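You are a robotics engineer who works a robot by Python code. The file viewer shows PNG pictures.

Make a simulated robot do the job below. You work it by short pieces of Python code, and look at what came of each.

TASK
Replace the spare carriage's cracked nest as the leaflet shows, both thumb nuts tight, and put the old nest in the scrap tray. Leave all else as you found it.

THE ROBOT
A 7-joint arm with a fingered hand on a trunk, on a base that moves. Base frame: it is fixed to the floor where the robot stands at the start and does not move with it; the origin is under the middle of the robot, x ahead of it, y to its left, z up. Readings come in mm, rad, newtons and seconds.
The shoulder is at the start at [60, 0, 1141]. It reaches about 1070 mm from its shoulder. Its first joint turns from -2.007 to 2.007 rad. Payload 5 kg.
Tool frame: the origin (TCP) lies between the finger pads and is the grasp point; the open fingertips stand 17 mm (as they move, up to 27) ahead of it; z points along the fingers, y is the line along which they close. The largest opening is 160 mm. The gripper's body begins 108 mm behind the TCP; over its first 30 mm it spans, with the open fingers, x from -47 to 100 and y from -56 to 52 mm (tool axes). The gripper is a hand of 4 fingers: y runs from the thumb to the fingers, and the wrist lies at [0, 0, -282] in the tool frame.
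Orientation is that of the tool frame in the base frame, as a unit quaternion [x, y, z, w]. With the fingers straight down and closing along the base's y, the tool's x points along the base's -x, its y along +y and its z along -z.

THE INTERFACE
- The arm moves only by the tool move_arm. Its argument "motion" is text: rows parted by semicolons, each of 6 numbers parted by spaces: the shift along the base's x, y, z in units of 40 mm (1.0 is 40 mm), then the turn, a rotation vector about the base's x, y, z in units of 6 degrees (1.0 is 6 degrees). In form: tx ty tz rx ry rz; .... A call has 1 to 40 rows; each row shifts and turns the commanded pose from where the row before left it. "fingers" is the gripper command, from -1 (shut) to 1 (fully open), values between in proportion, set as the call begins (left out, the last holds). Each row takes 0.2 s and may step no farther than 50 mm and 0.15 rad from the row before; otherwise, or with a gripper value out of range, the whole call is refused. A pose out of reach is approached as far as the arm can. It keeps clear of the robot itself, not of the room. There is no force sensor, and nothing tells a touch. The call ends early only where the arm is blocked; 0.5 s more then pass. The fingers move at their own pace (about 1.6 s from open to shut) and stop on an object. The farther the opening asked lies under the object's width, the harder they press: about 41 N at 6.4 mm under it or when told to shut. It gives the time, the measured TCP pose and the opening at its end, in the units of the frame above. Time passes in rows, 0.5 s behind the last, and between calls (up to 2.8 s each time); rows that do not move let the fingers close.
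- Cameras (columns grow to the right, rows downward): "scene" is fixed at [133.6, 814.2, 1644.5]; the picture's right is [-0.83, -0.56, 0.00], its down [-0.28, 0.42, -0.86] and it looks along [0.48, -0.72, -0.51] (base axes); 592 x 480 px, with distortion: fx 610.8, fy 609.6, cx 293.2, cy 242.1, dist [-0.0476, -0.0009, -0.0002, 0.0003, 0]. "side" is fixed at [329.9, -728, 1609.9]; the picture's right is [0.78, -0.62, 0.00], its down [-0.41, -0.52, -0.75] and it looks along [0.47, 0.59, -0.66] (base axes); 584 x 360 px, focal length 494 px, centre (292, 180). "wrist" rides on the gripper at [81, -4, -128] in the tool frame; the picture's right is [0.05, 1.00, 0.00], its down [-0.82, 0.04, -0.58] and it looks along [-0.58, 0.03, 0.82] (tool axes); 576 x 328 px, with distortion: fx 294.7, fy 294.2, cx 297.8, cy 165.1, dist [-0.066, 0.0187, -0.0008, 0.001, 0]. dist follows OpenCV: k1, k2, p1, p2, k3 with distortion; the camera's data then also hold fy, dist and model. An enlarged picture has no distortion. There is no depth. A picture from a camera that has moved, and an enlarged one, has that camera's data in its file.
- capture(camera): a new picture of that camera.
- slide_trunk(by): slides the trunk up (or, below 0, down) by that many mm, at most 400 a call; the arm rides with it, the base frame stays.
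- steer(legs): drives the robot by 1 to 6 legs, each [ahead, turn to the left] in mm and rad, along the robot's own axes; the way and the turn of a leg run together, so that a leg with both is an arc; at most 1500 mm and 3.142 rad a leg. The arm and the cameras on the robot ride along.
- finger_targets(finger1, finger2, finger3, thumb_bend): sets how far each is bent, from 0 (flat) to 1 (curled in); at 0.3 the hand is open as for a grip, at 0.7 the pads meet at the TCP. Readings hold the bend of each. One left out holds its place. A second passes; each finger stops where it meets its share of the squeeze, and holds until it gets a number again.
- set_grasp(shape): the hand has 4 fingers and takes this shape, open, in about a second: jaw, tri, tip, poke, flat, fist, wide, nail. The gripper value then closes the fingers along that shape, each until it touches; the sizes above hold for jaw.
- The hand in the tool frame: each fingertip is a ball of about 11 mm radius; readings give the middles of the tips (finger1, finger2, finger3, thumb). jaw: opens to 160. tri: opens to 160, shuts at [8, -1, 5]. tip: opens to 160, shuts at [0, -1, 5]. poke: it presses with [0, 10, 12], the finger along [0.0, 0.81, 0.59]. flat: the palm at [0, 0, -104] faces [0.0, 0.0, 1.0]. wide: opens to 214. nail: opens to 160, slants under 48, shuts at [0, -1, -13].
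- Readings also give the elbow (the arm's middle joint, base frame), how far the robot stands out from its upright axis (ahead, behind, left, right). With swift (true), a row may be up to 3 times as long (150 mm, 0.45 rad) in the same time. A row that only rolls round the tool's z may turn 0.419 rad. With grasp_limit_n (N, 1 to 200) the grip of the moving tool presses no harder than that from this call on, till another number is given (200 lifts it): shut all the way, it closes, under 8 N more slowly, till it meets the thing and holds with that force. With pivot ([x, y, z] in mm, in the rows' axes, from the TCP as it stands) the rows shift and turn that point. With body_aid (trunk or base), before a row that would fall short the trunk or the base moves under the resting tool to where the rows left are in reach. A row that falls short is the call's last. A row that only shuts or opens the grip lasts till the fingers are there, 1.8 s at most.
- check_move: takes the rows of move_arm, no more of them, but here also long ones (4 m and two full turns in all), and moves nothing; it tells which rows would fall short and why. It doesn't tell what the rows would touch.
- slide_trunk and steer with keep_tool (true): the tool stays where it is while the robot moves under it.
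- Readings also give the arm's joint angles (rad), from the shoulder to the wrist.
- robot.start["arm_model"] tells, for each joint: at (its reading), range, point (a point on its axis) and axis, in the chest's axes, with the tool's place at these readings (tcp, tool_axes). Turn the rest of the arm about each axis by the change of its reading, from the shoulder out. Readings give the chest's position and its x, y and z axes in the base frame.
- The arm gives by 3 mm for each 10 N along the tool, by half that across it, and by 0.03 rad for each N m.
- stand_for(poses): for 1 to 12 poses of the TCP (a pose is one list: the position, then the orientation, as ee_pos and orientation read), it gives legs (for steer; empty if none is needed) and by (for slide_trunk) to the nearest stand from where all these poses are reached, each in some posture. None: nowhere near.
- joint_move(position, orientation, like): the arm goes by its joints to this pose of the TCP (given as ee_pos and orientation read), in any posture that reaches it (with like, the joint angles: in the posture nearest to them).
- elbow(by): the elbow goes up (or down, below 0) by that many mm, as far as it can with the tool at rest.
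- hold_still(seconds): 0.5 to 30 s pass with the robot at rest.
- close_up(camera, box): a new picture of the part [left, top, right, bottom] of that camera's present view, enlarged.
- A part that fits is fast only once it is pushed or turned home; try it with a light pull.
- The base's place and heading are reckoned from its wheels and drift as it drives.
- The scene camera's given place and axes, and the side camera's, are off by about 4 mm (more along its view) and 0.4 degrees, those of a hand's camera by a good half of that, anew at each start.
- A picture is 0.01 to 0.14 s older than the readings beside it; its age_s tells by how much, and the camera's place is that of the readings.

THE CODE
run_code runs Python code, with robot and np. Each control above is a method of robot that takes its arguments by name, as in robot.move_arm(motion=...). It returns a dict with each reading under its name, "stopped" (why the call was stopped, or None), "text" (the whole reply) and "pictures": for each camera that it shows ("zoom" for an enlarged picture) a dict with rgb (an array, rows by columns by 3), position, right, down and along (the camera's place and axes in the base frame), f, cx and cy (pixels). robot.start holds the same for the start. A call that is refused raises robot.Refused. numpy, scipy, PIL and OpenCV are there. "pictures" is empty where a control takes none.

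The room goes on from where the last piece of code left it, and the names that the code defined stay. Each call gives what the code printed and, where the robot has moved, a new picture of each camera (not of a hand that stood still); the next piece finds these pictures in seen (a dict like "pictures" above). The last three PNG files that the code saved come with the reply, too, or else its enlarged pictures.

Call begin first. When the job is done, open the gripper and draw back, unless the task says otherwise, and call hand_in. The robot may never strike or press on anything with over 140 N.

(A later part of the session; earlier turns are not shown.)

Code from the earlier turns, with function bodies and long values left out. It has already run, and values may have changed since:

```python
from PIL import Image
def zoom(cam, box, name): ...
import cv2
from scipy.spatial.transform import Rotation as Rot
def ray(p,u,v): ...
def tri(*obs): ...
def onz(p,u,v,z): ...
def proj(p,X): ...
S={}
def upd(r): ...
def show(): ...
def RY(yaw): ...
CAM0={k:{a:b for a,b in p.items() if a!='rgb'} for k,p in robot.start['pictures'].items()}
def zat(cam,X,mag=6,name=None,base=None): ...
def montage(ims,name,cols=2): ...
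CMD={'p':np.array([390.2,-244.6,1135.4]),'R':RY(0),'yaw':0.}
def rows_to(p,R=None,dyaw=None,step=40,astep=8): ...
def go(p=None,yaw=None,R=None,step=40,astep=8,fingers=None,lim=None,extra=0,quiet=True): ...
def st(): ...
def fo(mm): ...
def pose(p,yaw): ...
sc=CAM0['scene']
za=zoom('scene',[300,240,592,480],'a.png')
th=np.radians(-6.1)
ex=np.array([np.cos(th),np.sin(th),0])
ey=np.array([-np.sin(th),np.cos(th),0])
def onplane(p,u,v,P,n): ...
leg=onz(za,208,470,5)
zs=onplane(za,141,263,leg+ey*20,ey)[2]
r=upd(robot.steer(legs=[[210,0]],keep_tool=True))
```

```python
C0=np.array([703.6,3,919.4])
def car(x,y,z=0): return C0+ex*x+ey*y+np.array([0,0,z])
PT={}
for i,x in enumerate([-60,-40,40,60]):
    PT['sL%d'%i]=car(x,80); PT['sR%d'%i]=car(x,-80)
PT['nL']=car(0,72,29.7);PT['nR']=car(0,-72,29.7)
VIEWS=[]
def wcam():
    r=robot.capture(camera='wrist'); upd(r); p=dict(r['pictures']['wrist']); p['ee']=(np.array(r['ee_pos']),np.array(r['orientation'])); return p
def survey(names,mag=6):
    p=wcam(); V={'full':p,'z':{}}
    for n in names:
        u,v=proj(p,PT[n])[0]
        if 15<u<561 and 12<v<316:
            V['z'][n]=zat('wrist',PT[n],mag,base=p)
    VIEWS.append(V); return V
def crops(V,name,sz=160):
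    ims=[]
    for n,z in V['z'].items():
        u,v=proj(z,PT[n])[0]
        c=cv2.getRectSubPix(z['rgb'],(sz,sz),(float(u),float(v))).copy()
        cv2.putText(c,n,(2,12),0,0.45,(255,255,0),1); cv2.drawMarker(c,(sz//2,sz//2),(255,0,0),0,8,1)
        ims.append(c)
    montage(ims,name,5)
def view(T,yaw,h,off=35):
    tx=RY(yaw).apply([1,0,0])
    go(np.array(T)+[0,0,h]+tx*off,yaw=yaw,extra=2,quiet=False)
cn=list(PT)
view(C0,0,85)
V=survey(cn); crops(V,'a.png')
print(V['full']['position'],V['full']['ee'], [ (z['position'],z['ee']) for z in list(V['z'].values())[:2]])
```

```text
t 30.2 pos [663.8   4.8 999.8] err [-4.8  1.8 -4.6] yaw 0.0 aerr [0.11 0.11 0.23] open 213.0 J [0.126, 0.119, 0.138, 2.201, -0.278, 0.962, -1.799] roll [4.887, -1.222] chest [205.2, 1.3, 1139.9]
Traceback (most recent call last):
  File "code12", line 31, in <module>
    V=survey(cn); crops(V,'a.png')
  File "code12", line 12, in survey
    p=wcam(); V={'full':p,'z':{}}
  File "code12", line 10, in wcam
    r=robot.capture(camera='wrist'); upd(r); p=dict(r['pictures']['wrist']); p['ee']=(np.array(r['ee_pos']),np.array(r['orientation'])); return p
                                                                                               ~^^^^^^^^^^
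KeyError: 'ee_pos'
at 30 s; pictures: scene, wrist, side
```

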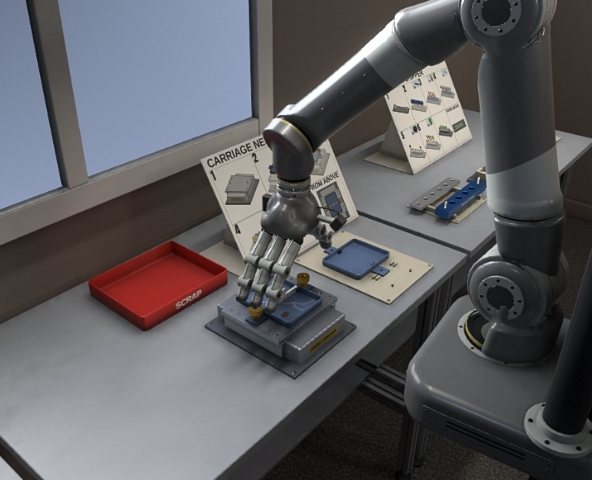

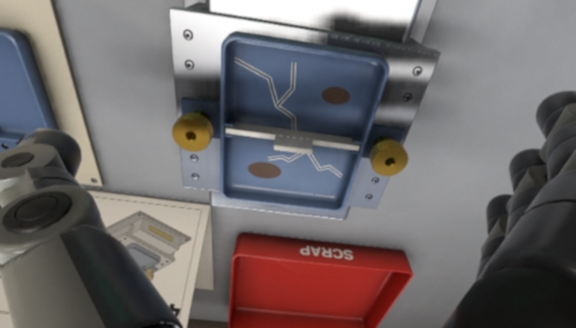

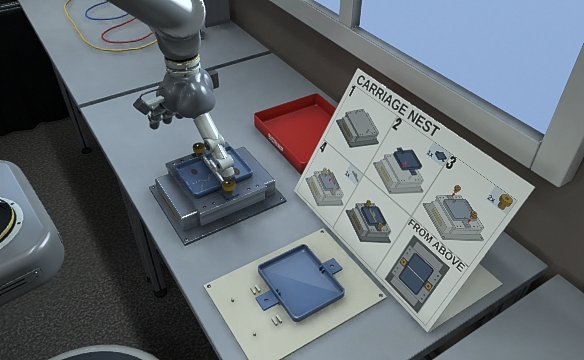

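```python
CMD['p']=CMD['p']+np.array([-3.2,1.3,-2.4])
def wcam():
    r=robot.capture(camera='wrist'); p=dict(r['pictures']['wrist']); p['ee']=(np.array(S['ee_pos']),np.array(S['orientation'])); return p
V=survey(cn); crops(V,'a.png')
def camintool(p):
    R=Rot.from_quat(p['ee'][1]); return R.inv().apply(p['position']-p['ee'][0]), R.inv().apply([p['right'],p['down'],p['along']])
with np.printoptions(precision=4):
    print(V['full']['position'],V['full']['ee'],camintool(V['full']))
    for z in list(V['z'].values())[:2]: print(z['position'],z['right'],z['down'],z['along'],z['f'],z['cx'],z['cy'])
    for i in range(3):
        r=upd(robot.hold_still(seconds=0.5)); print(r['ee_pos'],r['orientation'],r['joint angles'],r['chest position'])
```

```text
[ 582.7   -0.8 1130.2] (array([663.8,   4.8, 999.8]), array([-0.002,  1.   ,  0.001, -0.001])) (array([  81.3819,   -5.0144, -130.2481]), array([[ 0.0505,  0.9987,  0.0032],
       [-0.8146,  0.043 , -0.5783],
       [-0.5778,  0.0267,  0.8158]]))
[ 582.7   -0.8 1130.2] [-0.0545  0.9985 -0.0011] [0.8156 0.0451 0.5768] [ 0.5761  0.0306 -0.8169] 1682.7 -388.7 640.1
[ 582.7   -0.8 1130.2] [-0.0545  0.9985 -0.0011] [0.8156 0.0451 0.5768] [ 0.5761  0.0306 -0.8169] 1644.5 881.7 836.4
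[664.1, 4.7, 999.7] [-0.002, 1.0, 0.001, -0.001] [0.126, 0.117, 0.138, 2.203, -0.278, 0.962, -1.799] [205.6, 1.2, 1139.8]
[664.0, 4.7, 999.8] [-0.002, 1.0, 0.001, -0.001] [0.126, 0.117, 0.138, 2.203, -0.278, 0.962, -1.799] [205.5, 1.2, 1139.8]
[664.0, 4.7, 999.7] [-0.002, 1.0, 0.001, -0.001] [0.126, 0.117, 0.138, 2.201, -0.278, 0.962, -1.799] [205.6, 1.2, 1139.8]
at 32 s; pictures: scene, wrist, side, a.png
```

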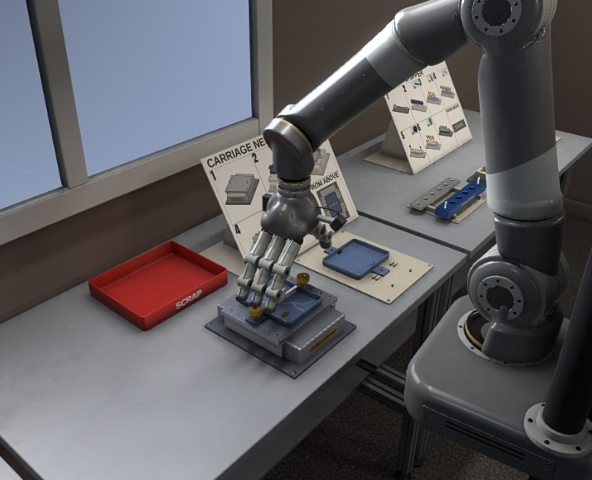

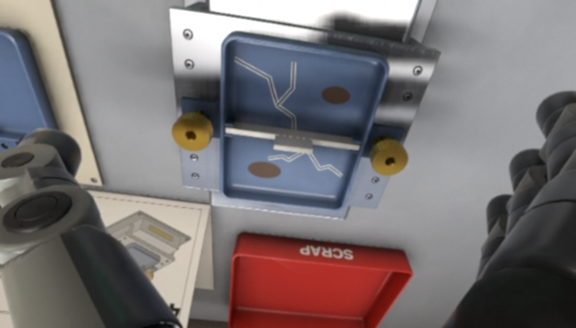

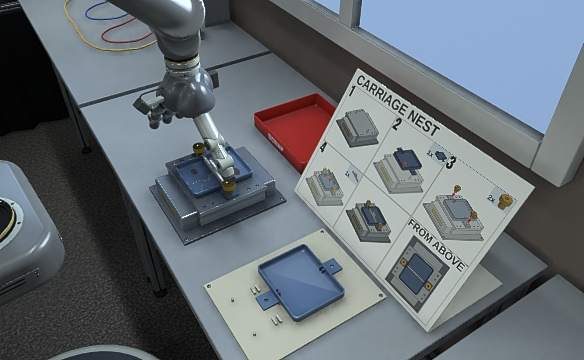

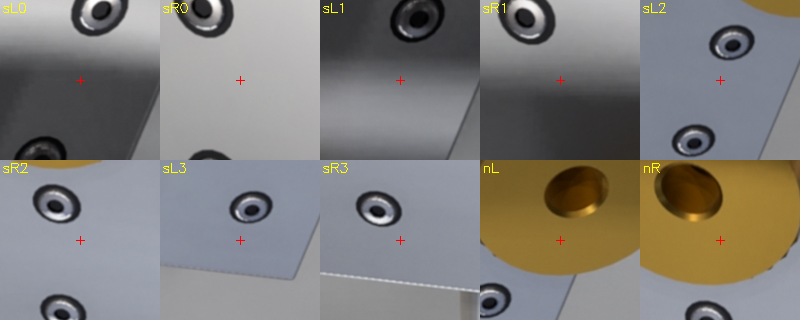

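```python
VIEWS.clear()
for k in PT: PT[k]=PT[k]+np.array([-3,0,7])
def rec(V):
    V['cmd']=(CMD['p'].copy(),CMD['R']); V['J']=S['joint angles']; V['chest']=S['chest position']
    c,A=camintool(V['full']); 
    cc=CMD['R'].inv().apply(V['full']['position']-CMD['p'])
    print('   cam in read tool',c,'cam in cmd tool',cc)
for yaw,h,off,dy in [(0,85,35,0),(-45,90,30,0),(-90,85,35,0),(-135,90,30,0),(-180,85,35,0),(-225,90,30,0),(-270,85,35,0),(-180,130,50,20),(-96,130,30,-20),(-6,120,50,30)]:
    view(C0+[0,dy,0],yaw,h,off); V=survey(cn); rec(V)
    if yaw==-180 and h==85: crops(V,'a.png')
    if yaw==-90: crops(V,'b.png'); Image.fromarray(V['full']['rgb']).save('c.png')
```

```text
t 32.3 pos [ 669.1    3.3 1003.2] err [ 0.5  0.3 -1.2] yaw 0.0 aerr [0.11 0.11 0.23] open 213.0 J [0.126, 0.122, 0.136, 2.189, -0.281, 0.972, -1.805] roll [4.887, -1.222] chest [205.5, 1.2, 1139.8]
   cam in read tool [  80.87   -3.62 -127.85] cam in cmd tool [  80.1   -3.9 -126.8]
t 34.2 pos [ 681.3   24.  1009.3] err [-1.09 -0.21 -0.1 ] yaw -45.0 aerr [ 0.06 -0.15 -0.03] open 213.0 J [0.031, 0.143, 0.089, 2.143, -0.283, 0.997, -0.981] roll [4.014, -2.094] chest [205.6, 1.2, 1139.8]
   cam in read tool [  79.62   -4.37 -128.4 ] cam in cmd tool [  80.38   -5.59 -128.2 ]
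t 35.8 pos [ 704.5   39.6 1003.5] err [ 0.9  1.6 -0.9] yaw -90.0 aerr [-0.   -0.16  0.08] open 213.0 J [-0.066, 0.199, 0.019, 2.084, -0.271, 0.998, -0.178] roll [3.316, -2.967] chest [205.5, 1.3, 1139.8]
   cam in read tool [  80.51   -5.32 -128.82] cam in cmd tool [  82.1   -4.9 -127.9]
t 37.5 pos [ 723.8   25.3 1007.7] err [-1.01  1.09 -1.7 ] yaw -135.0 aerr [0.11 0.04 0.03] open 213.0 J [-0.133, 0.241, -0.094, 2.012, -0.25, 1.042, 0.531] roll [2.618, -3.665] chest [205.5, 1.3, 1139.8]
   cam in read tool [  80.21   -2.67 -128.63] cam in cmd tool [  80.17   -3.96 -127.  ]
t 39.2 pos [ 738.5    3.4 1001.5] err [-0.1  0.4 -2.9] yaw -180.0 aerr [-0.11  0.11 -0.11] open 213.0 J [-0.201, 0.283, -0.223, 1.976, -0.202, 1.045, 1.23] roll [3.665, -4.887] chest [205.6, 1.2, 1139.8]
   cam in read tool [  80.93   -5.1  -129.77] cam in cmd tool [  81.1   -5.6 -126.7]
t 40.9 pos [ 724.2  -17.3 1007.5] err [-0.61  0.91 -1.9 ] yaw -225.0 aerr [0.15 0.06 0.33] open 213.0 J [-0.281, 0.253, -0.365, 2.016, -0.161, 1.042, 1.929] roll [2.967, -5.236] chest [205.5, 1.3, 1139.8]
   cam in read tool [  80.15   -3.21 -128.01] cam in cmd tool [  79.39   -3.75 -125.9 ]
t 42.6 pos [ 702.8  -31.  1002.8] err [-0.8  1.  -1.6] yaw -270.0 aerr [ 0.24  0.08 -0.16] open 213.0 J [-0.377, 0.227, -0.501, 2.082, -0.124, 1.012, 2.669] roll [0.349, -5.934] chest [205.6, 1.3, 1139.8]
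   cam in read tool [  80.44   -5.35 -127.95] cam in cmd tool [  80.    -4.5 -126. ]
t 45.6 pos [ 754.5   24.8 1047.5] err [ 0.9  1.8 -1.9] yaw -180.0 aerr [0.   0.   0.23] open 213.0 J [-0.251, 0.262, -0.237, 1.878, -0.255, 1.189, 1.227] roll [3.665, -4.363] chest [205.6, 1.3, 1139.8]
   cam in read tool [  80.21   -3.18 -127.9 ] cam in cmd tool [  81.1   -5.3 -126. ]
t 48.3 pos [ 706.    14.8 1048.8] err [-0.74  1.96 -0.6 ] yaw -96.0 aerr [ 0.15 -0.17  0.49] open 213.0 J [-0.099, 0.14, -0.077, 2.026, -0.295, 1.141, -0.197] roll [3.316, -2.793] chest [205.7, 1.2, 1139.8]
   cam in read tool [  80.48   -4.57 -128.87] cam in cmd tool [  81.93   -6.54 -128.5 ]
t 51.2 pos [ 651.5   40.3 1040.2] err [-2.37  2.07  0.8 ] yaw -6.0 aerr [-0.23 -0.1   0.5 ] open 213.0 J [-0.059, 0.031, 0.042, 2.187, -0.297, 1.08, -1.66] roll [4.538, -1.222] chest [205.6, 1.3, 1139.8]
   cam in read tool [  79.66   -5.98 -127.05] cam in cmd tool [  82.47   -4.37 -127.7 ]
at 51 s; pictures: scene, wrist, side, b.png, c.png, a.png
```

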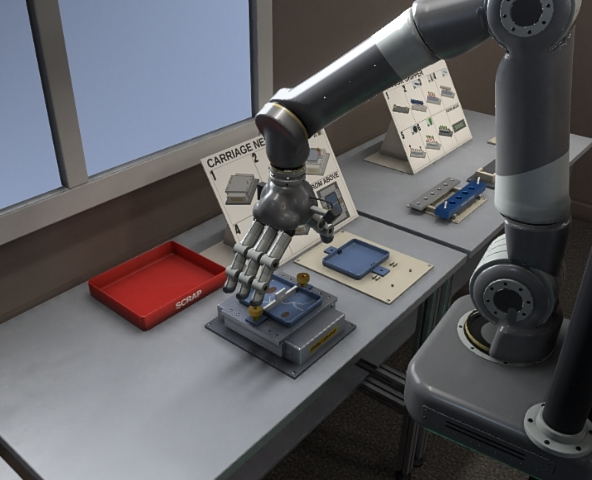

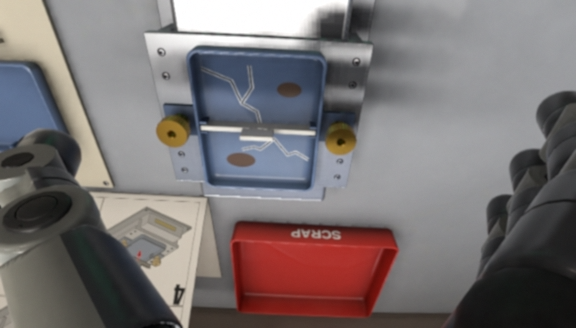

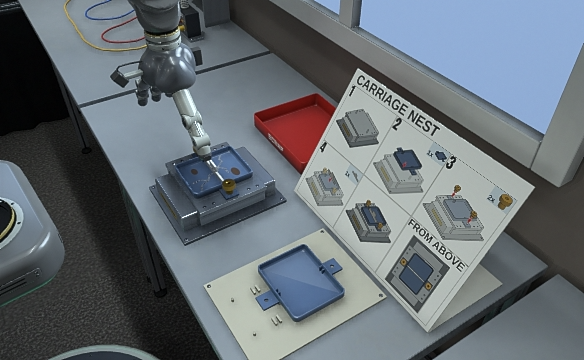

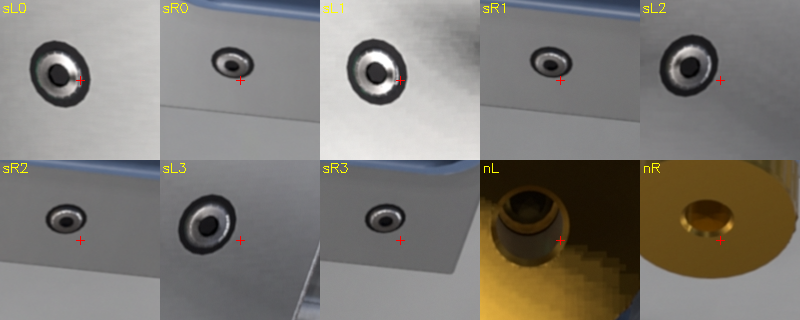

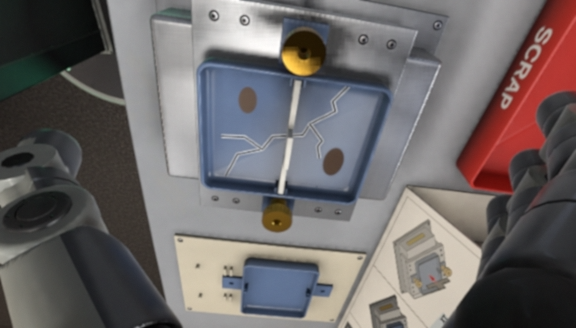

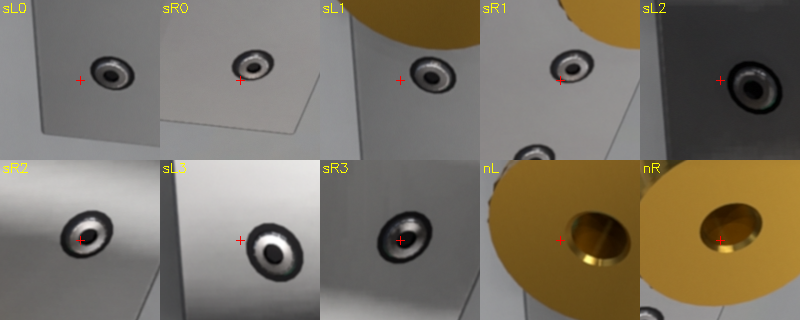

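```python
from scipy.optimize import least_squares
from scipy import ndimage as ndi
def rect(p,X,half=10,res=0.1,axes=None):
    n=int(round(2*half/res))+1
    g=np.linspace(-half,half,n); gx,gy=np.meshgrid(g,g)
    a1,a2=(np.array([1.,0,0]),np.array([0,1.,0])) if axes is None else axes
    P=np.array(X)+gx[...,None]*a1+gy[...,None]*a2
    uv=proj(p,P.reshape(-1,3)).reshape(n,n,2).astype(np.float32)
    return cv2.remap(p['rgb'],uv[...,0],uv[...,1],cv2.INTER_CUBIC,borderMode=cv2.BORDER_REPLICATE)
def circ(p,X,rr,search=6,sign=1,res=0.1):
    half=search+max(rr)+1.5
    im=rect(p,X,half,res); g=np.log(im.astype(float).mean(2)+15); g=ndi.gaussian_filter(g,1.2)
    gx=ndi.sobel(g,1);gy=ndi.sobel(g,0); m=np.hypot(gx,gy); s=m/(m+0.25); gx=gx/(m+1e-9)*s; gy=gy/(m+1e-9)*s
    best=(-9,)
    c=(g.shape[0]-1)//2; ns=int(search/res)
    for r in rr:
        k=int(r/res)+4; yy,xx=np.mgrid[-k:k+1,-k:k+1]; d=np.hypot(xx,yy)+1e-9; w=np.exp(-0.5*((d-r/res)/1.0)**2); w/=w.sum()
        sc=sign*(cv2.filter2D(gx,-1,w*xx/d)+cv2.filter2D(gy,-1,w*yy/d))
        sub=sc[c-ns:c+ns+1,c-ns:c+ns+1]; i,j=np.unravel_index(sub.argmax(),sub.shape)
        if sub[i,j]>best[0]:
            i+=c-ns;j+=c-ns
            di=0.5*(sc[i-1,j]-sc[i+1,j])/(sc[i-1,j]-2*sc[i,j]+sc[i+1,j]-1e-12); dj=0.5*(sc[i,j-1]-sc[i,j+1])/(sc[i,j-1]-2*sc[i,j]+sc[i,j+1]-1e-12)
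            best=(sc[i,j],r,(j+np.clip(dj,-1,1)-c)*res,(i+np.clip(di,-1,1)-c)*res)
    P=np.array(X)+[best[2],best[3],0]
    return P,best[0],best[1]
def ncoord(p,P):
    d=np.array(P)-p['position']; return np.array([d@p['right'],d@p['down']])/(d@p['along'])
OBS=[]
for vi,V in enumerate(VIEWS):
    out=[]
    for n,z in V['z'].items():
        if n[0]=='s': P,s,r=circ(z,PT[n],np.arange(3.0,4.2,0.1))
        else: P,s,r=circ(z,PT[n],np.arange(3.0,4.4,0.1))
        out.append('%s %.2f r%.1f'%(n,s,r))
        OBS.append((vi,n,ncoord(z,P),s))
    print(vi,' | '.join(out))
```

```text
0 sL0 0.35 r3.8 | sR0 0.89 r3.3 | sL1 0.25 r4.2 | sR1 0.88 r3.3 | sL2 0.11 r3.4 | sR2 0.18 r4.2 | sL3 0.11 r3.0 | sR3 0.12 r4.2 | nL 0.17 r4.4 | nR 0.32 r4.1
1 sR0 0.88 r3.3 | sL1 0.87 r3.3 | sR1 0.88 r3.3 | sL2 0.18 r3.0 | sR2 0.82 r3.3 | sL3 0.26 r3.0 | sR3 0.42 r3.6 | nL 0.31 r4.4 | nR 0.58 r3.3
2 sL0 0.88 r3.3 | sR0 0.86 r3.3 | sL1 0.88 r3.3 | sR1 0.86 r3.3 | sL2 0.88 r3.3 | sR2 0.86 r3.3 | sL3 0.88 r3.3 | sR3 0.85 r3.3 | nL 0.57 r3.6 | nR 0.62 r3.3
3 sL0 0.88 r3.3 | sR0 0.85 r3.2 | sL1 0.88 r3.3 | sR1 0.86 r3.3 | sR2 0.87 r3.3 | sR3 0.87 r3.3 | nL 0.58 r3.9 | nR 0.71 r3.8
4 sL0 0.87 r3.3 | sR0 0.85 r3.3 | sL1 0.87 r3.3 | sR1 0.86 r3.3 | sL2 0.88 r3.3 | sR2 0.88 r3.3 | sL3 0.89 r3.3 | sR3 0.89 r3.3 | nL 0.74 r3.2 | nR 0.69 r3.8
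5 sL0 0.15 r3.6 | sR0 0.87 r3.3 | sL1 0.16 r3.4 | sR1 0.89 r3.3 | sL2 0.16 r3.0 | sR2 0.89 r3.3 | sL3 0.15 r3.0 | nL 0.21 r4.4 | nR 0.29 r3.0
6 sL0 0.17 r3.0 | sR0 0.89 r3.3 | sL1 0.16 r3.0 | sR1 0.89 r3.3 | sL2 0.25 r4.2 | sR2 0.90 r3.3 | sL3 0.27 r4.0 | nL 0.09 r4.4 | nR 0.45 r3.2
7 sL0 0.86 r3.3 | sR0 0.84 r3.3 | sL1 0.86 r3.3 | sR1 0.85 r3.3 | sL2 0.88 r3.3 | sR2 0.88 r3.3 | sL3 0.88 r3.3 | sR3 0.88 r3.3 | nL 0.69 r3.2 | nR 0.67 r3.8
8 sR0 0.87 r3.3 | sR1 0.87 r3.3 | sR2 0.87 r3.3 | sR3 0.86 r3.3 | nR 0.65 r3.4
9 sL0 0.23 r3.2 | sR0 0.63 r3.3 | sL1 0.23 r3.0 | sR1 0.37 r3.8 | sL2 0.10 r3.0 | sR2 0.13 r3.0 | sL3 0.09 r3.7 | sR3 0.12 r3.2 | nL 0.15 r3.0 | nR 0.15 r3.0
at 51 s; pictures: none, as the robot has not moved
```

```python
def Rcam(p): 
    M=np.array([p['right'],p['down'],p['along']],float).T
    return Rot.from_matrix(M)
def trin(obs):
    A=np.zeros((3,3));b=np.zeros(3)
    for p,xy in obs:
        d=Rcam(p).apply([xy[0],xy[1],1]);d/=np.linalg.norm(d);M=np.eye(3)-np.outer(d,d);A+=M;b+=M@p['position']
    return np.linalg.solve(A,b)
for n in cn:
    o=[(VIEWS[vi]['full'],xy) for vi,m,xy,s in OBS if m==n and s>(0.8 if n[0]=='s' else 0.55)]
    X=trin(o); print(n,len(o),X,X-PT[n]); PT[n]=X
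def detect(V,vi,search=5):
    o=[];out=[]
    for n,z in V['z'].items():
        if n[0] in 'sb': P,s,r=circ(z,PT[n],[3.3],search); ok=s>0.7
        elif n[0]=='n': P,s,r=circ(z,PT[n],[3.7,3.8,3.9,4.0],search); ok=s>0.45
        else: continue
        out.append('%s %.2f %.1f'%(n,s,np.linalg.norm(P-PT[n])))
        if ok: o.append((vi,n,ncoord(z,P),s))
    return o,' | '.join(out)
OBS=[]
for vi,V in enumerate(VIEWS):
    o,t=detect(V,vi); OBS+=o; print(vi,t)
```

```text
sL0 4 [644.41  86.59 918.33] [-5.03 -2.33 -8.07]
sR0 9 [628.53 -74.   919.16] [-3.9  -3.83 -7.24]
sL1 5 [664.73  84.85 918.52] [-4.6  -1.95 -7.88]
sR1 9 [648.7  -75.97 919.28] [-3.63 -3.67 -7.12]
sL2 3 [745.58  76.74 919.22] [-3.29 -1.56 -7.18]
sR2 8 [729.08 -84.21 919.36] [-2.79 -3.41 -7.04]
sL3 3 [765.72  74.71 919.37] [-3.05 -1.46 -7.03]
sR3 5 [749.66 -86.26 919.3 ] [-2.1  -3.34 -7.1 ]
nL 4 [704.55  72.19 948.95] [-3.7  -2.41 -7.15]
nR 6 [689.95 -72.4  948.71] [-3.   -3.81 -7.39]
0 sL0 0.84 3.3 | sR0 0.85 2.5 | sL1 0.83 2.9 | sR1 0.84 2.5 | sL2 0.85 2.8 | sR2 0.84 2.8 | sL3 0.84 2.8 | sR3 0.84 2.9 | nL 0.60 3.3 | nR 0.60 2.9
1 sR0 0.84 0.3 | sL1 0.82 1.1 | sR1 0.83 0.3 | sL2 0.81 1.1 | sR2 0.82 0.5 | sL3 0.83 1.1 | sR3 0.81 0.6 | nL 0.40 1.9 | nR 0.49 0.6
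2 sL0 0.80 1.8 | sR0 0.84 1.1 | sL1 0.81 1.6 | sR1 0.83 1.2 | sL2 0.82 1.8 | sR2 0.84 1.7 | sL3 0.82 1.8 | sR3 0.83 1.4 | nL 0.57 1.6 | nR 0.40 1.4
3 sL0 0.83 0.9 | sR0 0.84 1.2 | sL1 0.83 1.1 | sR1 0.85 1.2 | sR2 0.86 1.0 | sR3 0.86 0.9 | nL 0.57 0.7 | nR 0.71 1.3
4 sL0 0.82 0.2 | sR0 0.82 0.8 | sL1 0.83 0.2 | sR1 0.84 0.8 | sL2 0.82 0.3 | sR2 0.85 0.6 | sL3 0.85 0.3 | sR3 0.85 0.4 | nL 0.54 0.6 | nR 0.69 0.6
5 sL0 0.84 2.2 | sR0 0.84 2.2 | sL1 0.85 2.5 | sR1 0.85 2.3 | sL2 0.86 2.9 | sR2 0.86 2.2 | sL3 0.86 2.9 | nL 0.50 2.8 | nR 0.25 2.8
6 sL0 0.84 1.7 | sR0 0.85 1.0 | sL1 0.84 1.5 | sR1 0.85 0.9 | sL2 0.85 1.4 | sR2 0.85 1.2 | sL3 0.85 1.4 | nL 0.72 2.2 | nR 0.32 1.0
7 sL0 0.84 1.2 | sR0 0.82 1.1 | sL1 0.85 1.5 | sR1 0.84 1.1 | sL2 0.86 1.6 | sR2 0.87 0.9 | sL3 0.85 1.6 | sR3 0.87 1.2 | nL 0.68 1.4 | nR 0.66 1.4
8 sR0 0.86 0.7 | sR1 0.86 0.7 | sR2 0.86 1.0 | sR3 0.85 1.1 | nR 0.63 0.7
9 sL0 0.86 0.7 | sR0 0.86 0.8 | sL1 0.85 0.7 | sR1 0.86 0.9 | sL2 0.85 1.3 | sR2 0.83 0.9 | sL3 0.85 1.6 | sR3 0.82 1.4 | nL 0.62 1.3 | nR 0.65 0.8
at 51 s; pictures: none, as the robot has not moved
```

```python
HE={'t':np.array([81,-4,-128.]),'R':Rot.from_matrix(np.array([[0.0505,0.9987,0.0],[-0.8146,0.043,-0.5783],[-0.5778,0.0267,0.8158]]).T)}
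# nominal (given) camera in tool: mean over views
tn=np.mean([camintool(V['full'])[0] for V in VIEWS],0)
Rn=Rot.from_matrix([camintool(V['full'])[1].T for V in VIEWS]).mean()
print('nominal',tn,Rn.as_matrix().T)
def toolfromgiven(p):
    R=Rcam(p)*Rn.inv(); return p['position']-R.apply(tn),R
def bundle(names):
    nv=len(VIEWS); idx={n:i for i,n in enumerate(names)}
    obs=[o for o in OBS if o[1] in idx]
    ov=np.array([o[0] for o in obs]);oi=np.array([idx[o[1]] for o in obs]);oxy=np.array([o[2] for o in obs]); ow=np.array([1.0 if o[1][0] in 'sb' else 0.4 for o in obs])
    Pe=np.array([V['full']['ee'][0] for V in VIEWS]);Re=Rot.from_quat([V['full']['ee'][1] for V in VIEWS])
    tg=[toolfromgiven(V['full']) for V in VIEWS];Pg=np.array([t[0] for t in tg]);Rg=Rot.concatenate([t[1] for t in tg])
    def un(x):
        return x[:3],Rot.from_rotvec(x[3:6]/1000)*Rn,x[6:6+3*nv].reshape(-1,3),Rot.from_rotvec(x[6+3*nv:6+6*nv].reshape(-1,3)/1000)*Re,x[6+6*nv:].reshape(-1,3)
    def f(x,sp=False):
        t,Rh,P,R,X=un(x)
        Rc=R*Rh;Pc=P+R.apply(t)
        c=Rc[ov].inv().apply(X[oi]-Pc[ov]); e=(c[:,:2]/c[:,2:]-oxy)*1700
        if sp: return e
        return np.concatenate([(e*ow[:,None]/0.5).ravel(),((P-Pe)/0.7).ravel(),((R*Re.inv()).as_rotvec()/0.002).ravel(),((P-Pg)/0.8).ravel(),((R*Rg.inv()).as_rotvec()/0.002).ravel(),(t-tn)/2.5,x[3:6]/4.])
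    x0=np.concatenate([tn,np.zeros(3),Pe.ravel(),np.zeros(3*nv),np.array([PT[n] for n in names]).ravel()])
    s=least_squares(f,x0,loss='soft_l1',f_scale=2.,x_scale=1.)
    t,Rh,P,R,X=un(s.x); e=f(s.x,True)
    print('rms px',np.sqrt((e[ow==1]**2).mean()),np.sqrt((e[ow<1]**2).mean()),'HE',t,s.x[3:6])
    for i,V in enumerate(VIEWS):
        V['true']=(P[i],R[i])
        print(i,'read',Pe[i]-P[i],np.degrees((Re[i]*R[i].inv()).as_rotvec()),'given',Pg[i]-P[i],np.degrees((Rg[i]*R[i].inv()).as_rotvec()),'cmd',V['cmd'][0]-P[i],np.degrees((V['cmd'][1]*R[i].inv()).as_rotvec()))
    for n,i in idx.items(): PT[n]=X[i]; print(n,X[i])
    HE['t']=t;HE['R']=Rh
bundle(cn)
print(np.linalg.norm(PT['sL0']-PT['sR0']),np.linalg.norm(PT['sL0']-PT['sL3']),np.linalg.norm(PT['nL']-PT['nR']))
```

```text
nominal [  80.31   -4.34 -128.32] [[ 0.05  1.    0.  ]
 [-0.82  0.04 -0.58]
 [-0.58  0.03  0.82]]
rms px 0.13137761376224683 1.1676688872151126 HE [  80.03   -5.86 -128.28] [-1.53 -1.53 -0.14]
0 read [1.33 0.11 0.24] [0.03 0.06 0.06] given [ 0.85  0.8  -0.19] [0.02 0.02 0.07] cmd [ 0.83 -0.19  1.44] [-0.08 -0.06 -0.17]
1 read [-1.09 -0.04  0.72] [-0.    0.02 -0.08] given [-0.51 -0.51  0.84] [-0.02 -0.   -0.  ] cmd [-0.01  0.17  0.82] [-0.06  0.17 -0.05]
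2 read [1.33 0.25 0.47] [-0.06  0.01  0.01] given [0.38 0.74 0.77] [ 0.07 -0.02 -0.02] cmd [ 0.43 -1.35  1.37] [-0.06  0.18 -0.07]
3 read [-0.95  0.31 -0.45] [ 0.02 -0.04 -0.01] given [ 0.08 -1.01 -0.08] [-0.01  0.   -0.01] cmd [ 0.07 -0.78  1.25] [-0.09 -0.08 -0.04]
4 read [ 0.12 -0.38 -1.43] [-0.02 -0.04 -0.05] given [ 0.79  0.24 -0.  ] [-0.05 -0.05  0.02] cmd [ 0.22 -0.78  1.47] [ 0.09 -0.15  0.06]
5 read [-0.16 -0.22 -0.24] [-0.03  0.06  0.18] given [-0.81 -0.88 -0.67] [-0.08  0.    0.03] cmd [ 0.45 -1.14  1.66] [-0.18 -0.01 -0.16]
6 read [-0.25  0.44  0.11] [ 0.08  0.   -0.01] given [ 0.9   0.24 -0.32] [ 0.05 -0.06 -0.  ] cmd [ 0.55 -0.56  1.71] [-0.17 -0.08  0.15]
7 read [ 0.27  0.71 -0.25] [ 0.06 -0.06 -0.07] given [-0.16 -0.63 -0.46] [ 0.02  0.1  -0.01] cmd [-0.63 -1.09  1.65] [ 0.06 -0.06 -0.3 ]
8 read [-0.13 -0.04 -0.25] [ 0.01 -0.03 -0.  ] given [-0.55  0.13  0.32] [ 0.    0.04 -0.03] cmd [ 0.6  -2.01  0.35] [-0.14  0.14 -0.49]
9 read [-0.65  0.29  1.05] [-0.1  -0.04 -0.01] given [-0.23 -1.32 -0.26] [-0.04 -0.01 -0.04] cmd [ 1.73 -1.78  0.25] [ 0.14  0.06 -0.51]
sL0 [644.32  87.15 920.37]
sR0 [628.31 -73.17 920.33]
sL1 [664.37  85.15 920.36]
sR1 [648.35 -75.17 920.36]
sL2 [744.53  77.13 920.44]
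sR2 [728.5  -83.15 920.38]
sL3 [764.56  75.12 920.43]
sR3 [748.55 -85.18 920.36]
nL [703.61  73.01 950.33]
nR [689.27 -71.09 950.4 ]
161.10857598827027 120.83636781174573 144.81258472647627
at 51 s; pictures: none, as the robot has not moved
```

```python
th=np.radians(-5.71); ex=np.array([np.cos(th),np.sin(th),0]); ey=np.array([-np.sin(th),np.cos(th),0]); ez=np.array([0,0,1.])
C0=np.array([696.44,0.98,920.4])
def old2new(X): return C0+Rot.from_euler('z',0.37,degrees=True).apply(np.array(X)-[703.6,3,919.4])
PT['b0']=old2new([559.17,-200.7,863.]); PT['b2']=old2new([793.3,-410.84,862.5])
d=PT['b2']-PT['b0']; PT['b1']=PT['b0']+ex*(d@ex); PT['b3']=PT['b0']+ey*(d@ey)
PT['hF']=old2new([765.65,-308.56,867]);PT['hN']=old2new([621.59,-293.4,867.5]);PT['pL']=old2new([575.72,-254.29,869.5]);PT['pR']=old2new([566.99,-333.74,869.5])
bn=['b0','b1','b2','b3','hF','hN','pL','pR']
n0=len(VIEWS)
for p,yaw in [([690,-130,1030],-6),([640,-290,1010],-6),([600,-295,965],-6),([630,-250,990],-96),([660,-290,990],-186),([660,-330,990],-276),([670,-200,1040],-276),([680,-130,1040],-186)]:
    go(p,yaw=yaw,extra=2,quiet=False); V=survey(cn+bn); rec(V)
crops(VIEWS[n0+1],'a.png'); montage([V['full'] for V in VIEWS[n0:]],'b.png',2)
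```

```text
t 52.8 pos [ 689.8 -127.4 1031.4] err [-0.2  2.6  1.4] yaw -6.0 aerr [-0.12 -0.11  0.38] open 213.0 J [0.176, 0.175, -0.131, 2.039, -0.267, 1.087, -2.086] roll [6.283, -0.873] chest [205.3, 1.5, 1139.8]
   cam in read tool [  80.22   -5.34 -127.56] cam in cmd tool [  80.92   -3.08 -128.8 ]
t 54.5 pos [ 639.6 -289.6 1008.9] err [-0.4  0.4 -1.1] yaw -6.0 aerr [-0.12 -0.11  0.38] open 213.0 J [0.449, 0.272, -0.243, 1.976, -0.202, 1.052, -2.482] roll [6.283, -0.524] chest [205.6, 0.9, 1139.8]
   cam in read tool [  80.96   -4.92 -128.56] cam in cmd tool [  81.64   -4.86 -127.3 ]
t 55.3 pos [ 599.9 -293.1  963.3] err [-0.1  1.9 -1.7] yaw -6.0 aerr [-0.12 -0.11  0.38] open 213.0 J [0.499, 0.283, -0.248, 2.103, -0.134, 0.888, -2.512] roll [6.283, -0.524] chest [205.6, 1.2, 1139.9]
   cam in read tool [  81.48   -2.76 -129.67] cam in cmd tool [  82.03   -1.18 -127.8 ]
t 58.2 pos [ 628.6 -248.2  989.9] err [-1.4  1.8 -0.1] yaw -96.0 aerr [ 0.07 -0.25  0.09] open 213.0 J [0.175, 0.253, -0.476, 2.089, -0.098, 0.97, -0.899] roll [5.76, -2.269] chest [205.7, 1.1, 1139.8]
   cam in read tool [  81.48   -1.96 -127.28] cam in cmd tool [  82.92   -4.19 -127.3 ]
t 61.1 pos [ 659.6 -285.8  990.7] err [-0.4  4.2  0.7] yaw -186.0 aerr [ 0.25  0.33 -0.07] open 213.0 J [-0.04, 0.443, -0.813, 1.939, 0.105, 1.089, 0.415] roll [4.189, -3.84] chest [205.5, 1.2, 1140.3]
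   cam in read tool [  79.62   -2.6  -129.69] cam in cmd tool [  79.59   -6.15 -129.9 ]
t 64.0 pos [ 660.8 -328.   990.5] err [0.8 2.  0.5] yaw -276.0 aerr [ 0.15 -0.17 -0.  ] open 213.0 J [-0.183, 0.717, -1.187, 1.859, 0.389, 1.304, 1.588] roll [2.618, -5.411] chest [205.5, 1.2, 1139.9]
   cam in read tool [  81.37   -3.2  -128.53] cam in cmd tool [  79.68   -3.45 -128.8 ]
t 65.4 pos [ 671.  -198.6 1038.9] err [ 1.   1.4 -1.1] yaw -276.0 aerr [ 0.08 -0.09  0.09] open 213.0 J [-0.665, 0.588, -1.421, 2.007, 0.279, 1.333, 1.831] roll [2.618, -5.411] chest [205.7, 0.8, 1139.9]
   cam in read tool [  83.31   -3.49 -128.42] cam in cmd tool [  82.     -4.29 -127.2 ]
t 68.2 pos [ 679.1 -128.1 1039. ] err [-0.9  1.9 -1. ] yaw -186.0 aerr [-0.22  0.13  0.38] open 213.0 J [-0.668, 0.26, -1.08, 2.059, -0.038, 1.147, 0.805] roll [4.014, -4.014] chest [205.6, 1.3, 1139.9]
   cam in read tool [  80.91   -4.04 -127.96] cam in cmd tool [  80.02   -6.9  -126.8 ]
at 68 s; pictures: scene, wrist, side, a.png, b.png
```

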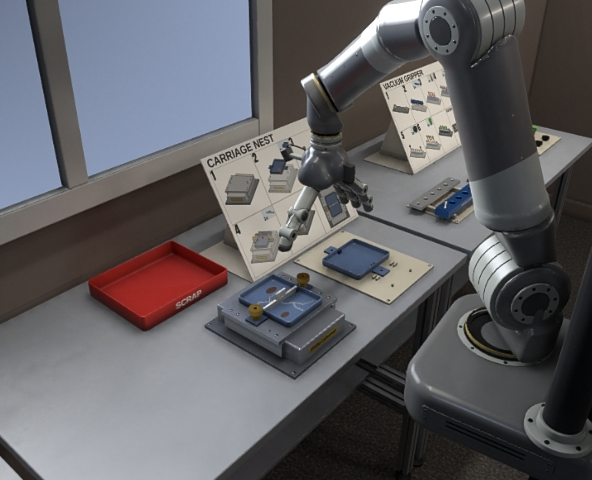

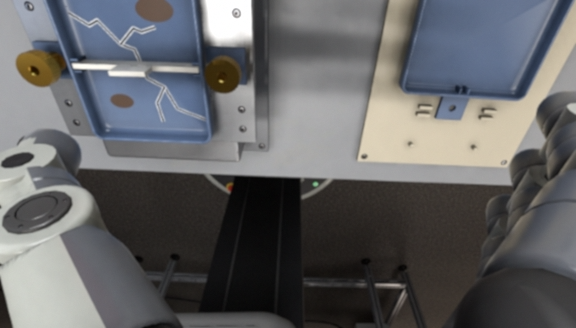

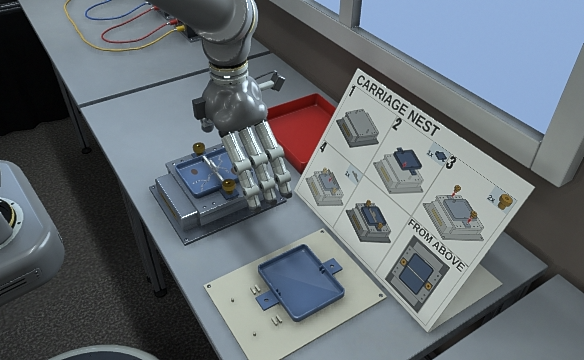

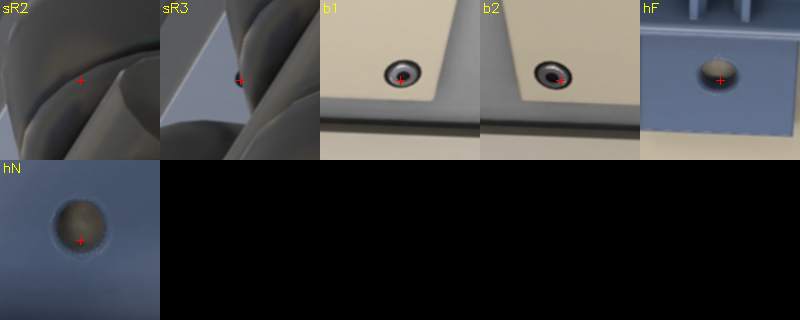

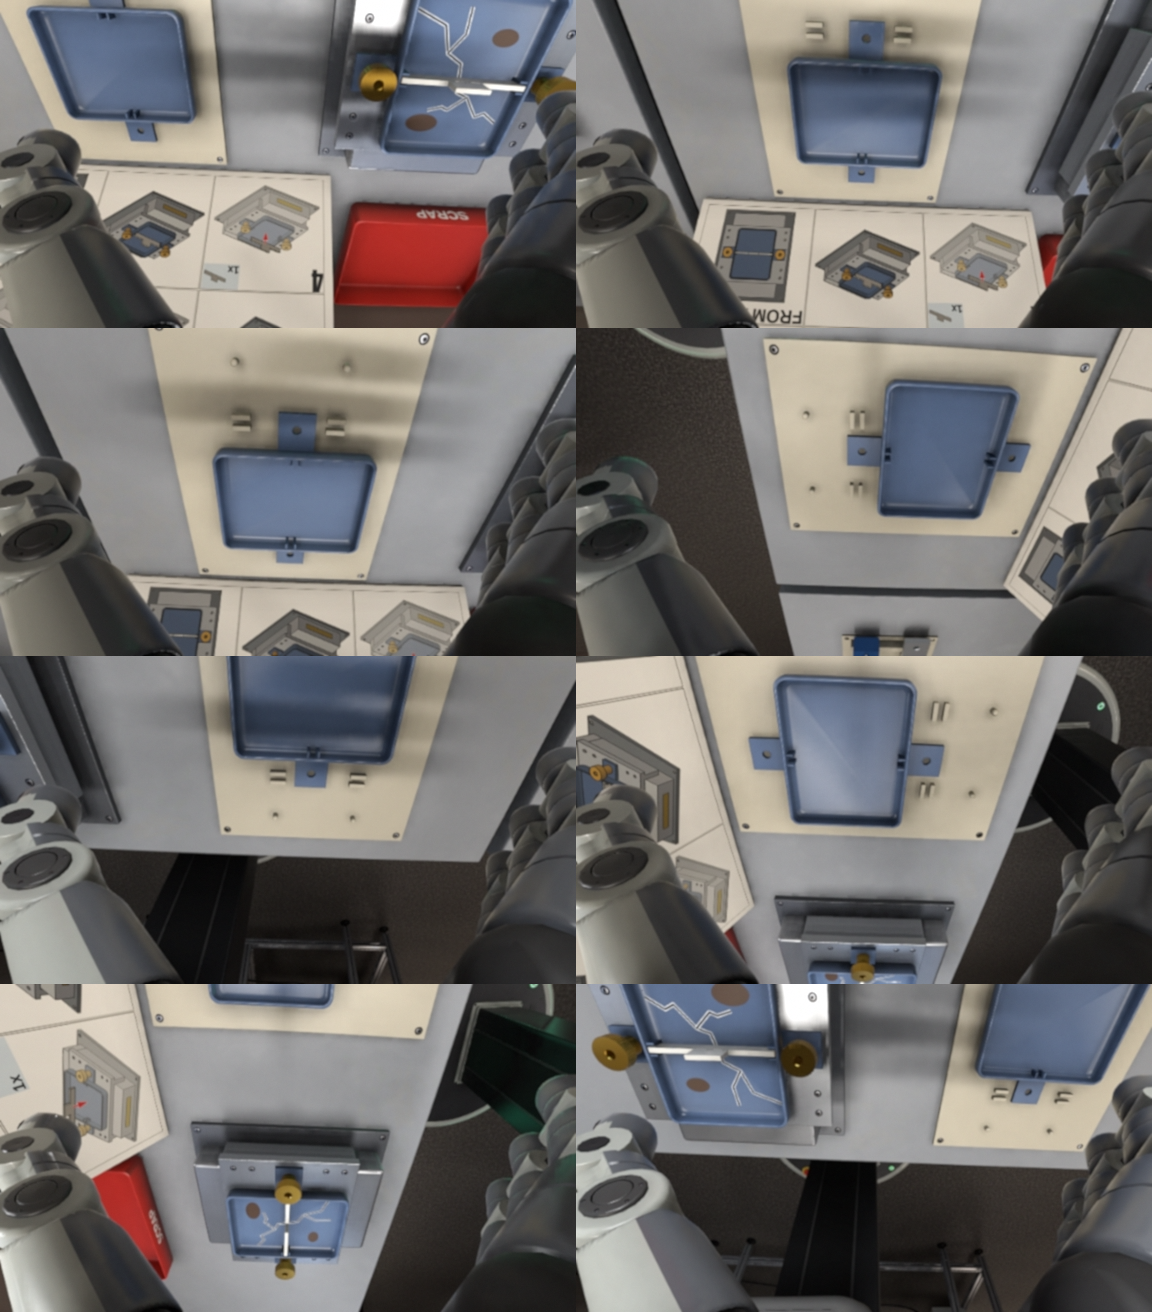

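```python
def detect(V,vi,search=5):
    o=[];out=[]
    for n,z in V['z'].items():
        if n[0] in 'sb': P,s,r=circ(z,PT[n],[3.2,3.3],search); ok=s>0.72
        elif n[0]=='n': P,s,r=circ(z,PT[n],[3.7,3.8,3.9,4.0],search); ok=s>0.62
        elif n[0]=='h': P,s,r=circ(z,PT[n],[3.3,3.5,3.7,3.9],search); ok=s>0.4
        else: continue
        out.append('%s %.2f %.1f r%.1f'%(n,s,np.linalg.norm(P-PT[n]),r))
        if ok: o.append((vi,n,ncoord(z,P),s))
    return o,' | '.join(out)
OBS=[]
for vi,V in enumerate(VIEWS):
    o,t=detect(V,vi); OBS+=o
    if vi>=n0: print(vi,t)
def bundle(names,verbose=True):
    nv=len(VIEWS); idx={n:i for i,n in enumerate(names)}
    obs=[o for o in OBS if o[1] in idx]
    ov=np.array([o[0] for o in obs]);oi=np.array([idx[o[1]] for o in obs]);oxy=np.array([o[2] for o in obs]); ow=np.array([1.0 if o[1][0] in 'sb' else 0.15 for o in obs])
    Pe=np.array([V['full']['ee'][0] for V in VIEWS]);Re=Rot.from_quat([V['full']['ee'][1] for V in VIEWS])
    tg=[toolfromgiven(V['full']) for V in VIEWS];Pg=np.array([t[0] for t in tg]);Rg=Rot.concatenate([t[1] for t in tg])
    def un(x):
        return x[:3],Rot.from_rotvec(x[3:6]/1000)*Rn,x[6:6+3*nv].reshape(-1,3),Rot.from_rotvec(x[6+3*nv:6+6*nv].reshape(-1,3)/1000)*Re,x[6+6*nv:].reshape(-1,3)
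    def f(x,sp=False):
        t,Rh,P,R,X=un(x)
        Rc=R*Rh;Pc=P+R.apply(t)
        c=Rc[ov].inv().apply(X[oi]-Pc[ov]); e=(c[:,:2]/c[:,2:]-oxy)*1700
        if sp: return e
        sc=[(np.linalg.norm(X[idx['sL%d'%i]]-X[idx['sR%d'%i]])-160)/0.02 for i in range(4)]
        zb=X[[idx['b%d'%i] for i in range(4)],2]
        return np.concatenate([(e*ow[:,None]/0.2).ravel(),((P-Pe)/0.7).ravel(),((R*Re.inv()).as_rotvec()/0.0012).ravel(),((P-Pg)/0.7).ravel(),((R*Rg.inv()).as_rotvec()/0.0008).ravel(),(t-tn)/2.5,x[3:6]/4.,sc,(zb-zb.mean())/0.1])
    x0=np.concatenate([tn,np.zeros(3),Pe.ravel(),np.zeros(3*nv),np.array([PT[n] for n in names]).ravel()])
    s=least_squares(f,x0,method='lm')
    s=least_squares(f,s.x,loss='soft_l1',f_scale=3.,x_scale='jac',max_nfev=30)
    t,Rh,P,R,X=un(s.x); e=f(s.x,True)
    print('rms px',np.sqrt((e[ow==1]**2).mean()),np.sqrt((e[ow<1]**2).mean()),'HE',t,s.x[3:6])
    for i,V in enumerate(VIEWS):
        V['true']=(P[i],R[i])
        if verbose: print(i,'read',Pe[i]-P[i],'given',Pg[i]-P[i],'cmd',V['cmd'][0]-P[i],np.degrees((V['cmd'][1]*R[i].inv()).as_rotvec()))
    for n,i in idx.items(): PT[n]=X[i]; print(n,X[i])
    HE['t']=t;HE['R']=Rh
bundle(cn+['b0','b1','b2','b3','hF','hN'])
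```

```text
10 sR1 0.87 2.3 r3.3 | sL2 0.85 2.2 r3.3 | sR2 0.86 2.2 r3.3 | sL3 0.84 2.2 r3.3 | sR3 0.85 2.2 r3.3 | nL 0.15 5.1 r3.7 | nR 0.61 2.4 r3.7 | b1 0.29 2.5 r3.2 | b2 0.07 6.2 r3.2 | hF 0.53 1.4 r3.7
11 sR2 0.17 3.2 r3.2 | sR3 0.24 3.7 r3.2 | b1 0.34 2.8 r3.2 | b2 0.34 2.6 r3.2 | hF 0.55 1.4 r3.7 | hN 0.62 1.9 r3.7
12 sR2 0.03 5.1 r3.2 | sR3 0.04 3.6 r3.3 | b0 0.14 5.4 r3.2 | b1 0.35 3.9 r3.2 | b2 0.37 0.8 r3.2 | hF 0.62 2.4 r3.5 | hN 0.61 2.8 r3.7
13 b0 0.27 4.1 r3.2 | b1 0.23 2.6 r3.3 | b2 0.38 2.0 r3.2 | b3 0.28 2.7 r3.2 | hF 0.48 2.2 r3.3 | hN 0.60 2.9 r3.7
14 sR0 0.20 5.2 r3.2 | sR1 0.79 3.3 r3.3 | b0 0.31 1.3 r3.2 | b3 0.27 2.3 r3.2 | hN 0.52 1.5 r3.9
15 sR0 0.74 3.5 r3.3 | sR1 0.75 3.5 r3.3 | sR2 0.77 3.5 r3.3 | sR3 0.76 3.5 r3.3 | b0 0.33 4.8 r3.2 | b1 0.30 3.5 r3.2 | hF 0.53 2.3 r3.9 | hN 0.59 3.0 r3.7
16 sL0 0.42 1.9 r3.2 | sR0 0.85 2.2 r3.3 | sL1 0.44 1.9 r3.2 | sR1 0.86 2.2 r3.3 | sL2 0.43 2.0 r3.2 | sR2 0.86 2.1 r3.3 | sL3 0.41 1.9 r3.2 | sR3 0.86 2.1 r3.3 | nL 0.47 1.9 r3.7 | nR 0.55 2.2 r3.9 | b0 0.24 3.5 r3.2 | b1 0.19 4.2 r3.2
17 sL0 0.86 2.0 r3.3 | sR0 0.87 1.7 r3.3 | sL1 0.86 1.9 r3.3 | sR1 0.88 1.6 r3.3 | sR2 0.88 1.3 r3.3 | nL 0.43 1.9 r3.7 | nR 0.19 1.1 r4.0 | b0 0.28 2.1 r3.2 | b3 0.32 2.3 r3.2 | hN 0.61 1.7 r3.7
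rms px 0.1049757478938376 0.39519706868414256 HE [  79.31   -5.39 -128.37] [-1.75 -1.57  3.47]
0 read [ 1.33  0.16 -0.02] given [ 0.85  0.85 -0.44] cmd [ 0.83 -0.14  1.18] [-0.07 -0.05 -0.16]
1 read [-1.06 -0.02  0.55] given [-0.48 -0.49  0.66] cmd [0.02 0.19 0.65] [-0.04  0.16 -0.04]
2 read [1.42 0.33 0.19] given [0.47 0.81 0.5 ] cmd [ 0.52 -1.27  1.09] [-0.07  0.19 -0.07]
3 read [-0.88  0.21 -0.64] given [ 0.15 -1.11 -0.27] cmd [ 0.13 -0.88  1.06] [-0.07 -0.09 -0.05]
4 read [ 0.15 -0.47 -1.68] given [ 0.81  0.15 -0.26] cmd [ 0.25 -0.87  1.22] [ 0.11 -0.16  0.06]
5 read [-0.19 -0.25 -0.46] given [-0.84 -0.91 -0.89] cmd [ 0.43 -1.17  1.44] [-0.18  0.01 -0.15]
6 read [-0.28  0.42 -0.17] given [ 0.86  0.21 -0.6 ] cmd [ 0.52 -0.58  1.43] [-0.16 -0.07  0.16]
7 read [ 0.35  0.84 -0.22] given [-0.08 -0.51 -0.43] cmd [-0.55 -0.96  1.68] [ 0.06 -0.05 -0.3 ]
8 read [-0.03 -0.17 -0.23] given [-0.44 -0.    0.34] cmd [ 0.71 -2.14  0.37] [-0.15  0.12 -0.48]
9 read [-0.9   0.58  1.05] given [-0.48 -1.04 -0.26] cmd [ 1.47 -1.5   0.25] [ 0.13  0.06 -0.51]
10 read [-0.21  0.64  1.07] given [-0.17 -0.18  0.33] cmd [-0.01 -1.96 -0.33] [ 0.03  0.12 -0.34]
11 read [ 0.59 -0.5  -0.03] given [-0.17 -1.01  0.17] cmd [ 0.99 -0.9   1.07] [ 0.06  0.09 -0.31]
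12 read [ 0.74 -0.69 -0.57] given [-0.15  1.08  0.83] cmd [ 0.84 -2.59  1.13] [ 0.09  0.14 -0.36]
13 read [-1.56 -0.2   0.58] given [ 0.83  0.96 -0.6 ] cmd [-0.16 -2.    0.68] [-0.14  0.19 -0.13]
14 read [-0.08  1.47  0.36] given [-0.52 -0.33  1.44] cmd [ 0.32 -2.73 -0.34] [-0.19 -0.19  0.08]
15 read [0.73 0.36 0.35] given [-0.77 -0.57  0.54] cmd [-0.07 -1.64 -0.15] [-0.14  0.11 -0.04]
16 read [0.44 1.67 0.32] given [-0.57 -1.35  0.33] cmd [-0.56  0.27  1.42] [-0.03  0.15 -0.11]
17 read [-0.2  -0.24 -0.77] given [ 0.4  -0.37 -1.15] cmd [ 0.7  -2.14  0.23] [ 0.18 -0.12 -0.38]
sL0 [645.03  86.78 922.15]
sR0 [628.53 -72.37 922.12]
sL1 [664.93  84.72 922.15]
sR1 [648.43 -74.43 922.15]
sL2 [744.51  76.47 922.22]
sR2 [728.   -82.67 922.16]
sL3 [764.4   74.39 922.21]
sR3 [747.91 -84.75 922.16]
nL [703.88  72.65 952.05]
nR [689.03 -70.61 951.96]
b0 [-30836319.07  13167265.66  -1014189.83]
b1 [-20688506.86  12138461.14  -1014189.83]
b2 [-45532647.07  -4231700.53  -1014189.83]
b3 [-33673321.34  23239896.12  -1014189.83]
hF [ 759.05 -310.44  870.18]
hN [ 615.66 -295.51  869.82]
at 68 s; pictures: none, as the robot has not moved
```

```python
PT['b0']=old2new([559.17,-200.7,864.5]); PT['b2']=old2new([793.3,-410.84,864.5])
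d=PT['b2']-PT['b0']; PT['b1']=PT['b0']+ex*(d@ex); PT['b3']=PT['b0']+ey*(d@ey)
def detect(V,vi,search=5):
    o=[];out=[]
    for n,z in V['z'].items():
        if n[0]=='s': P,s,r=circ(z,PT[n],[3.2,3.3],search); ok=s>0.72
        elif n[0]=='b': P,s,r=circ(z,PT[n],[3.6,3.7,3.8,3.9,4.0,4.2],search); ok=s>0.72
        elif n[0]=='n': P,s,r=circ(z,PT[n],[3.7,3.8,3.9,4.0],search); ok=s>0.62
        elif n[0]=='h': P,s,r=circ(z,PT[n],[3.3,3.5,3.7,3.9],search); ok=s>0.5
        else: continue
        out.append('%s %.2f %.1f r%.1f'%(n,s,np.linalg.norm(P-PT[n]),r))
        if ok: o.append((vi,n,ncoord(z,P),s))
    return o,' | '.join(out)
OBS=[]
for vi,V in enumerate(VIEWS):
    o,t=detect(V,vi); OBS+=o
    if vi>=n0: print(vi,t)
bundle(cn+['b0','b1','b2','b3','hF','hN'],False)
```

```text
10 sR1 0.88 1.8 r3.3 | sL2 0.85 2.4 r3.3 | sR2 0.87 1.9 r3.3 | sL3 0.85 2.5 r3.3 | sR3 0.86 1.9 r3.3 | nL 0.15 3.2 r3.8 | nR 0.60 2.2 r3.7 | b1 0.87 2.5 r3.8 | b2 0.07 6.1 r3.6 | hF 0.53 1.4 r3.7
11 sR2 0.17 2.5 r3.2 | sR3 0.25 1.9 r3.3 | b1 0.86 3.0 r3.8 | b2 0.87 2.9 r3.8 | hF 0.55 1.6 r3.7 | hN 0.62 1.5 r3.7
12 sR2 0.04 3.8 r3.2 | sR3 0.09 6.0 r3.2 | b0 0.86 3.7 r3.9 | b1 0.83 3.6 r3.8 | b2 0.85 2.7 r3.8 | hF 0.62 3.0 r3.5 | hN 0.61 2.4 r3.7
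13 b0 0.89 2.7 r3.8 | b1 0.89 3.0 r3.8 | b2 0.87 3.8 r3.7 | b3 0.88 3.2 r3.8 | hF 0.48 3.7 r3.3 | hN 0.60 3.5 r3.7
14 sR0 0.16 5.2 r3.2 | sR1 0.82 0.8 r3.3 | b0 0.89 1.4 r3.8 | b3 0.87 1.9 r3.8 | hN 0.51 1.6 r3.9
15 sR0 0.75 3.7 r3.3 | sR1 0.76 3.6 r3.3 | sR2 0.78 3.2 r3.3 | sR3 0.77 3.2 r3.3 | b0 0.90 3.6 r3.7 | b1 0.89 3.4 r3.8 | hF 0.52 2.1 r3.9 | hN 0.60 2.7 r3.7
16 sL0 0.42 3.7 r3.2 | sR0 0.86 3.5 r3.3 | sL1 0.43 3.7 r3.2 | sR1 0.86 3.5 r3.3 | sL2 0.42 3.4 r3.2 | sR2 0.86 3.2 r3.3 | sL3 0.40 3.3 r3.2 | sR3 0.86 3.1 r3.3 | nL 0.47 4.0 r3.8 | nR 0.55 3.2 r3.9 | b0 0.90 3.6 r3.8 | b1 0.88 3.9 r3.8
17 sL0 0.87 2.9 r3.3 | sR0 0.88 2.9 r3.3 | sL1 0.87 2.8 r3.3 | sR1 0.88 2.8 r3.3 | sR2 0.89 2.3 r3.3 | nL 0.40 3.0 r3.7 | nR 0.19 2.2 r4.0 | b0 0.87 2.3 r3.8 | b3 0.82 2.1 r3.8 | hN 0.61 2.9 r3.7
rms px 0.0965596051488771 0.264868119097366 HE [  79.31   -5.38 -128.38] [-1.76 -1.62  3.6 ]
sL0 [645.04  86.8  922.19]
sR0 [628.52 -72.35 922.15]
sL1 [664.93  84.74 922.19]
sR1 [648.42 -74.41 922.18]
sL2 [744.52  76.48 922.26]
sR2 [728.   -82.65 922.19]
sL3 [764.4   74.41 922.24]
sR3 [747.91 -84.73 922.19]
nL [703.89  72.65 952.09]
nR [689.02 -70.59 952.  ]
b0 [ 552.62 -203.29  866.14]
b1 [ 805.36 -229.42  866.19]
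b2 [ 786.35 -412.49  866.2 ]
b3 [ 533.66 -386.4   866.15]
hF [ 759.   -310.44  870.07]
hN [ 615.6  -295.55  869.96]
at 68 s; pictures: none, as the robot has not moved
```

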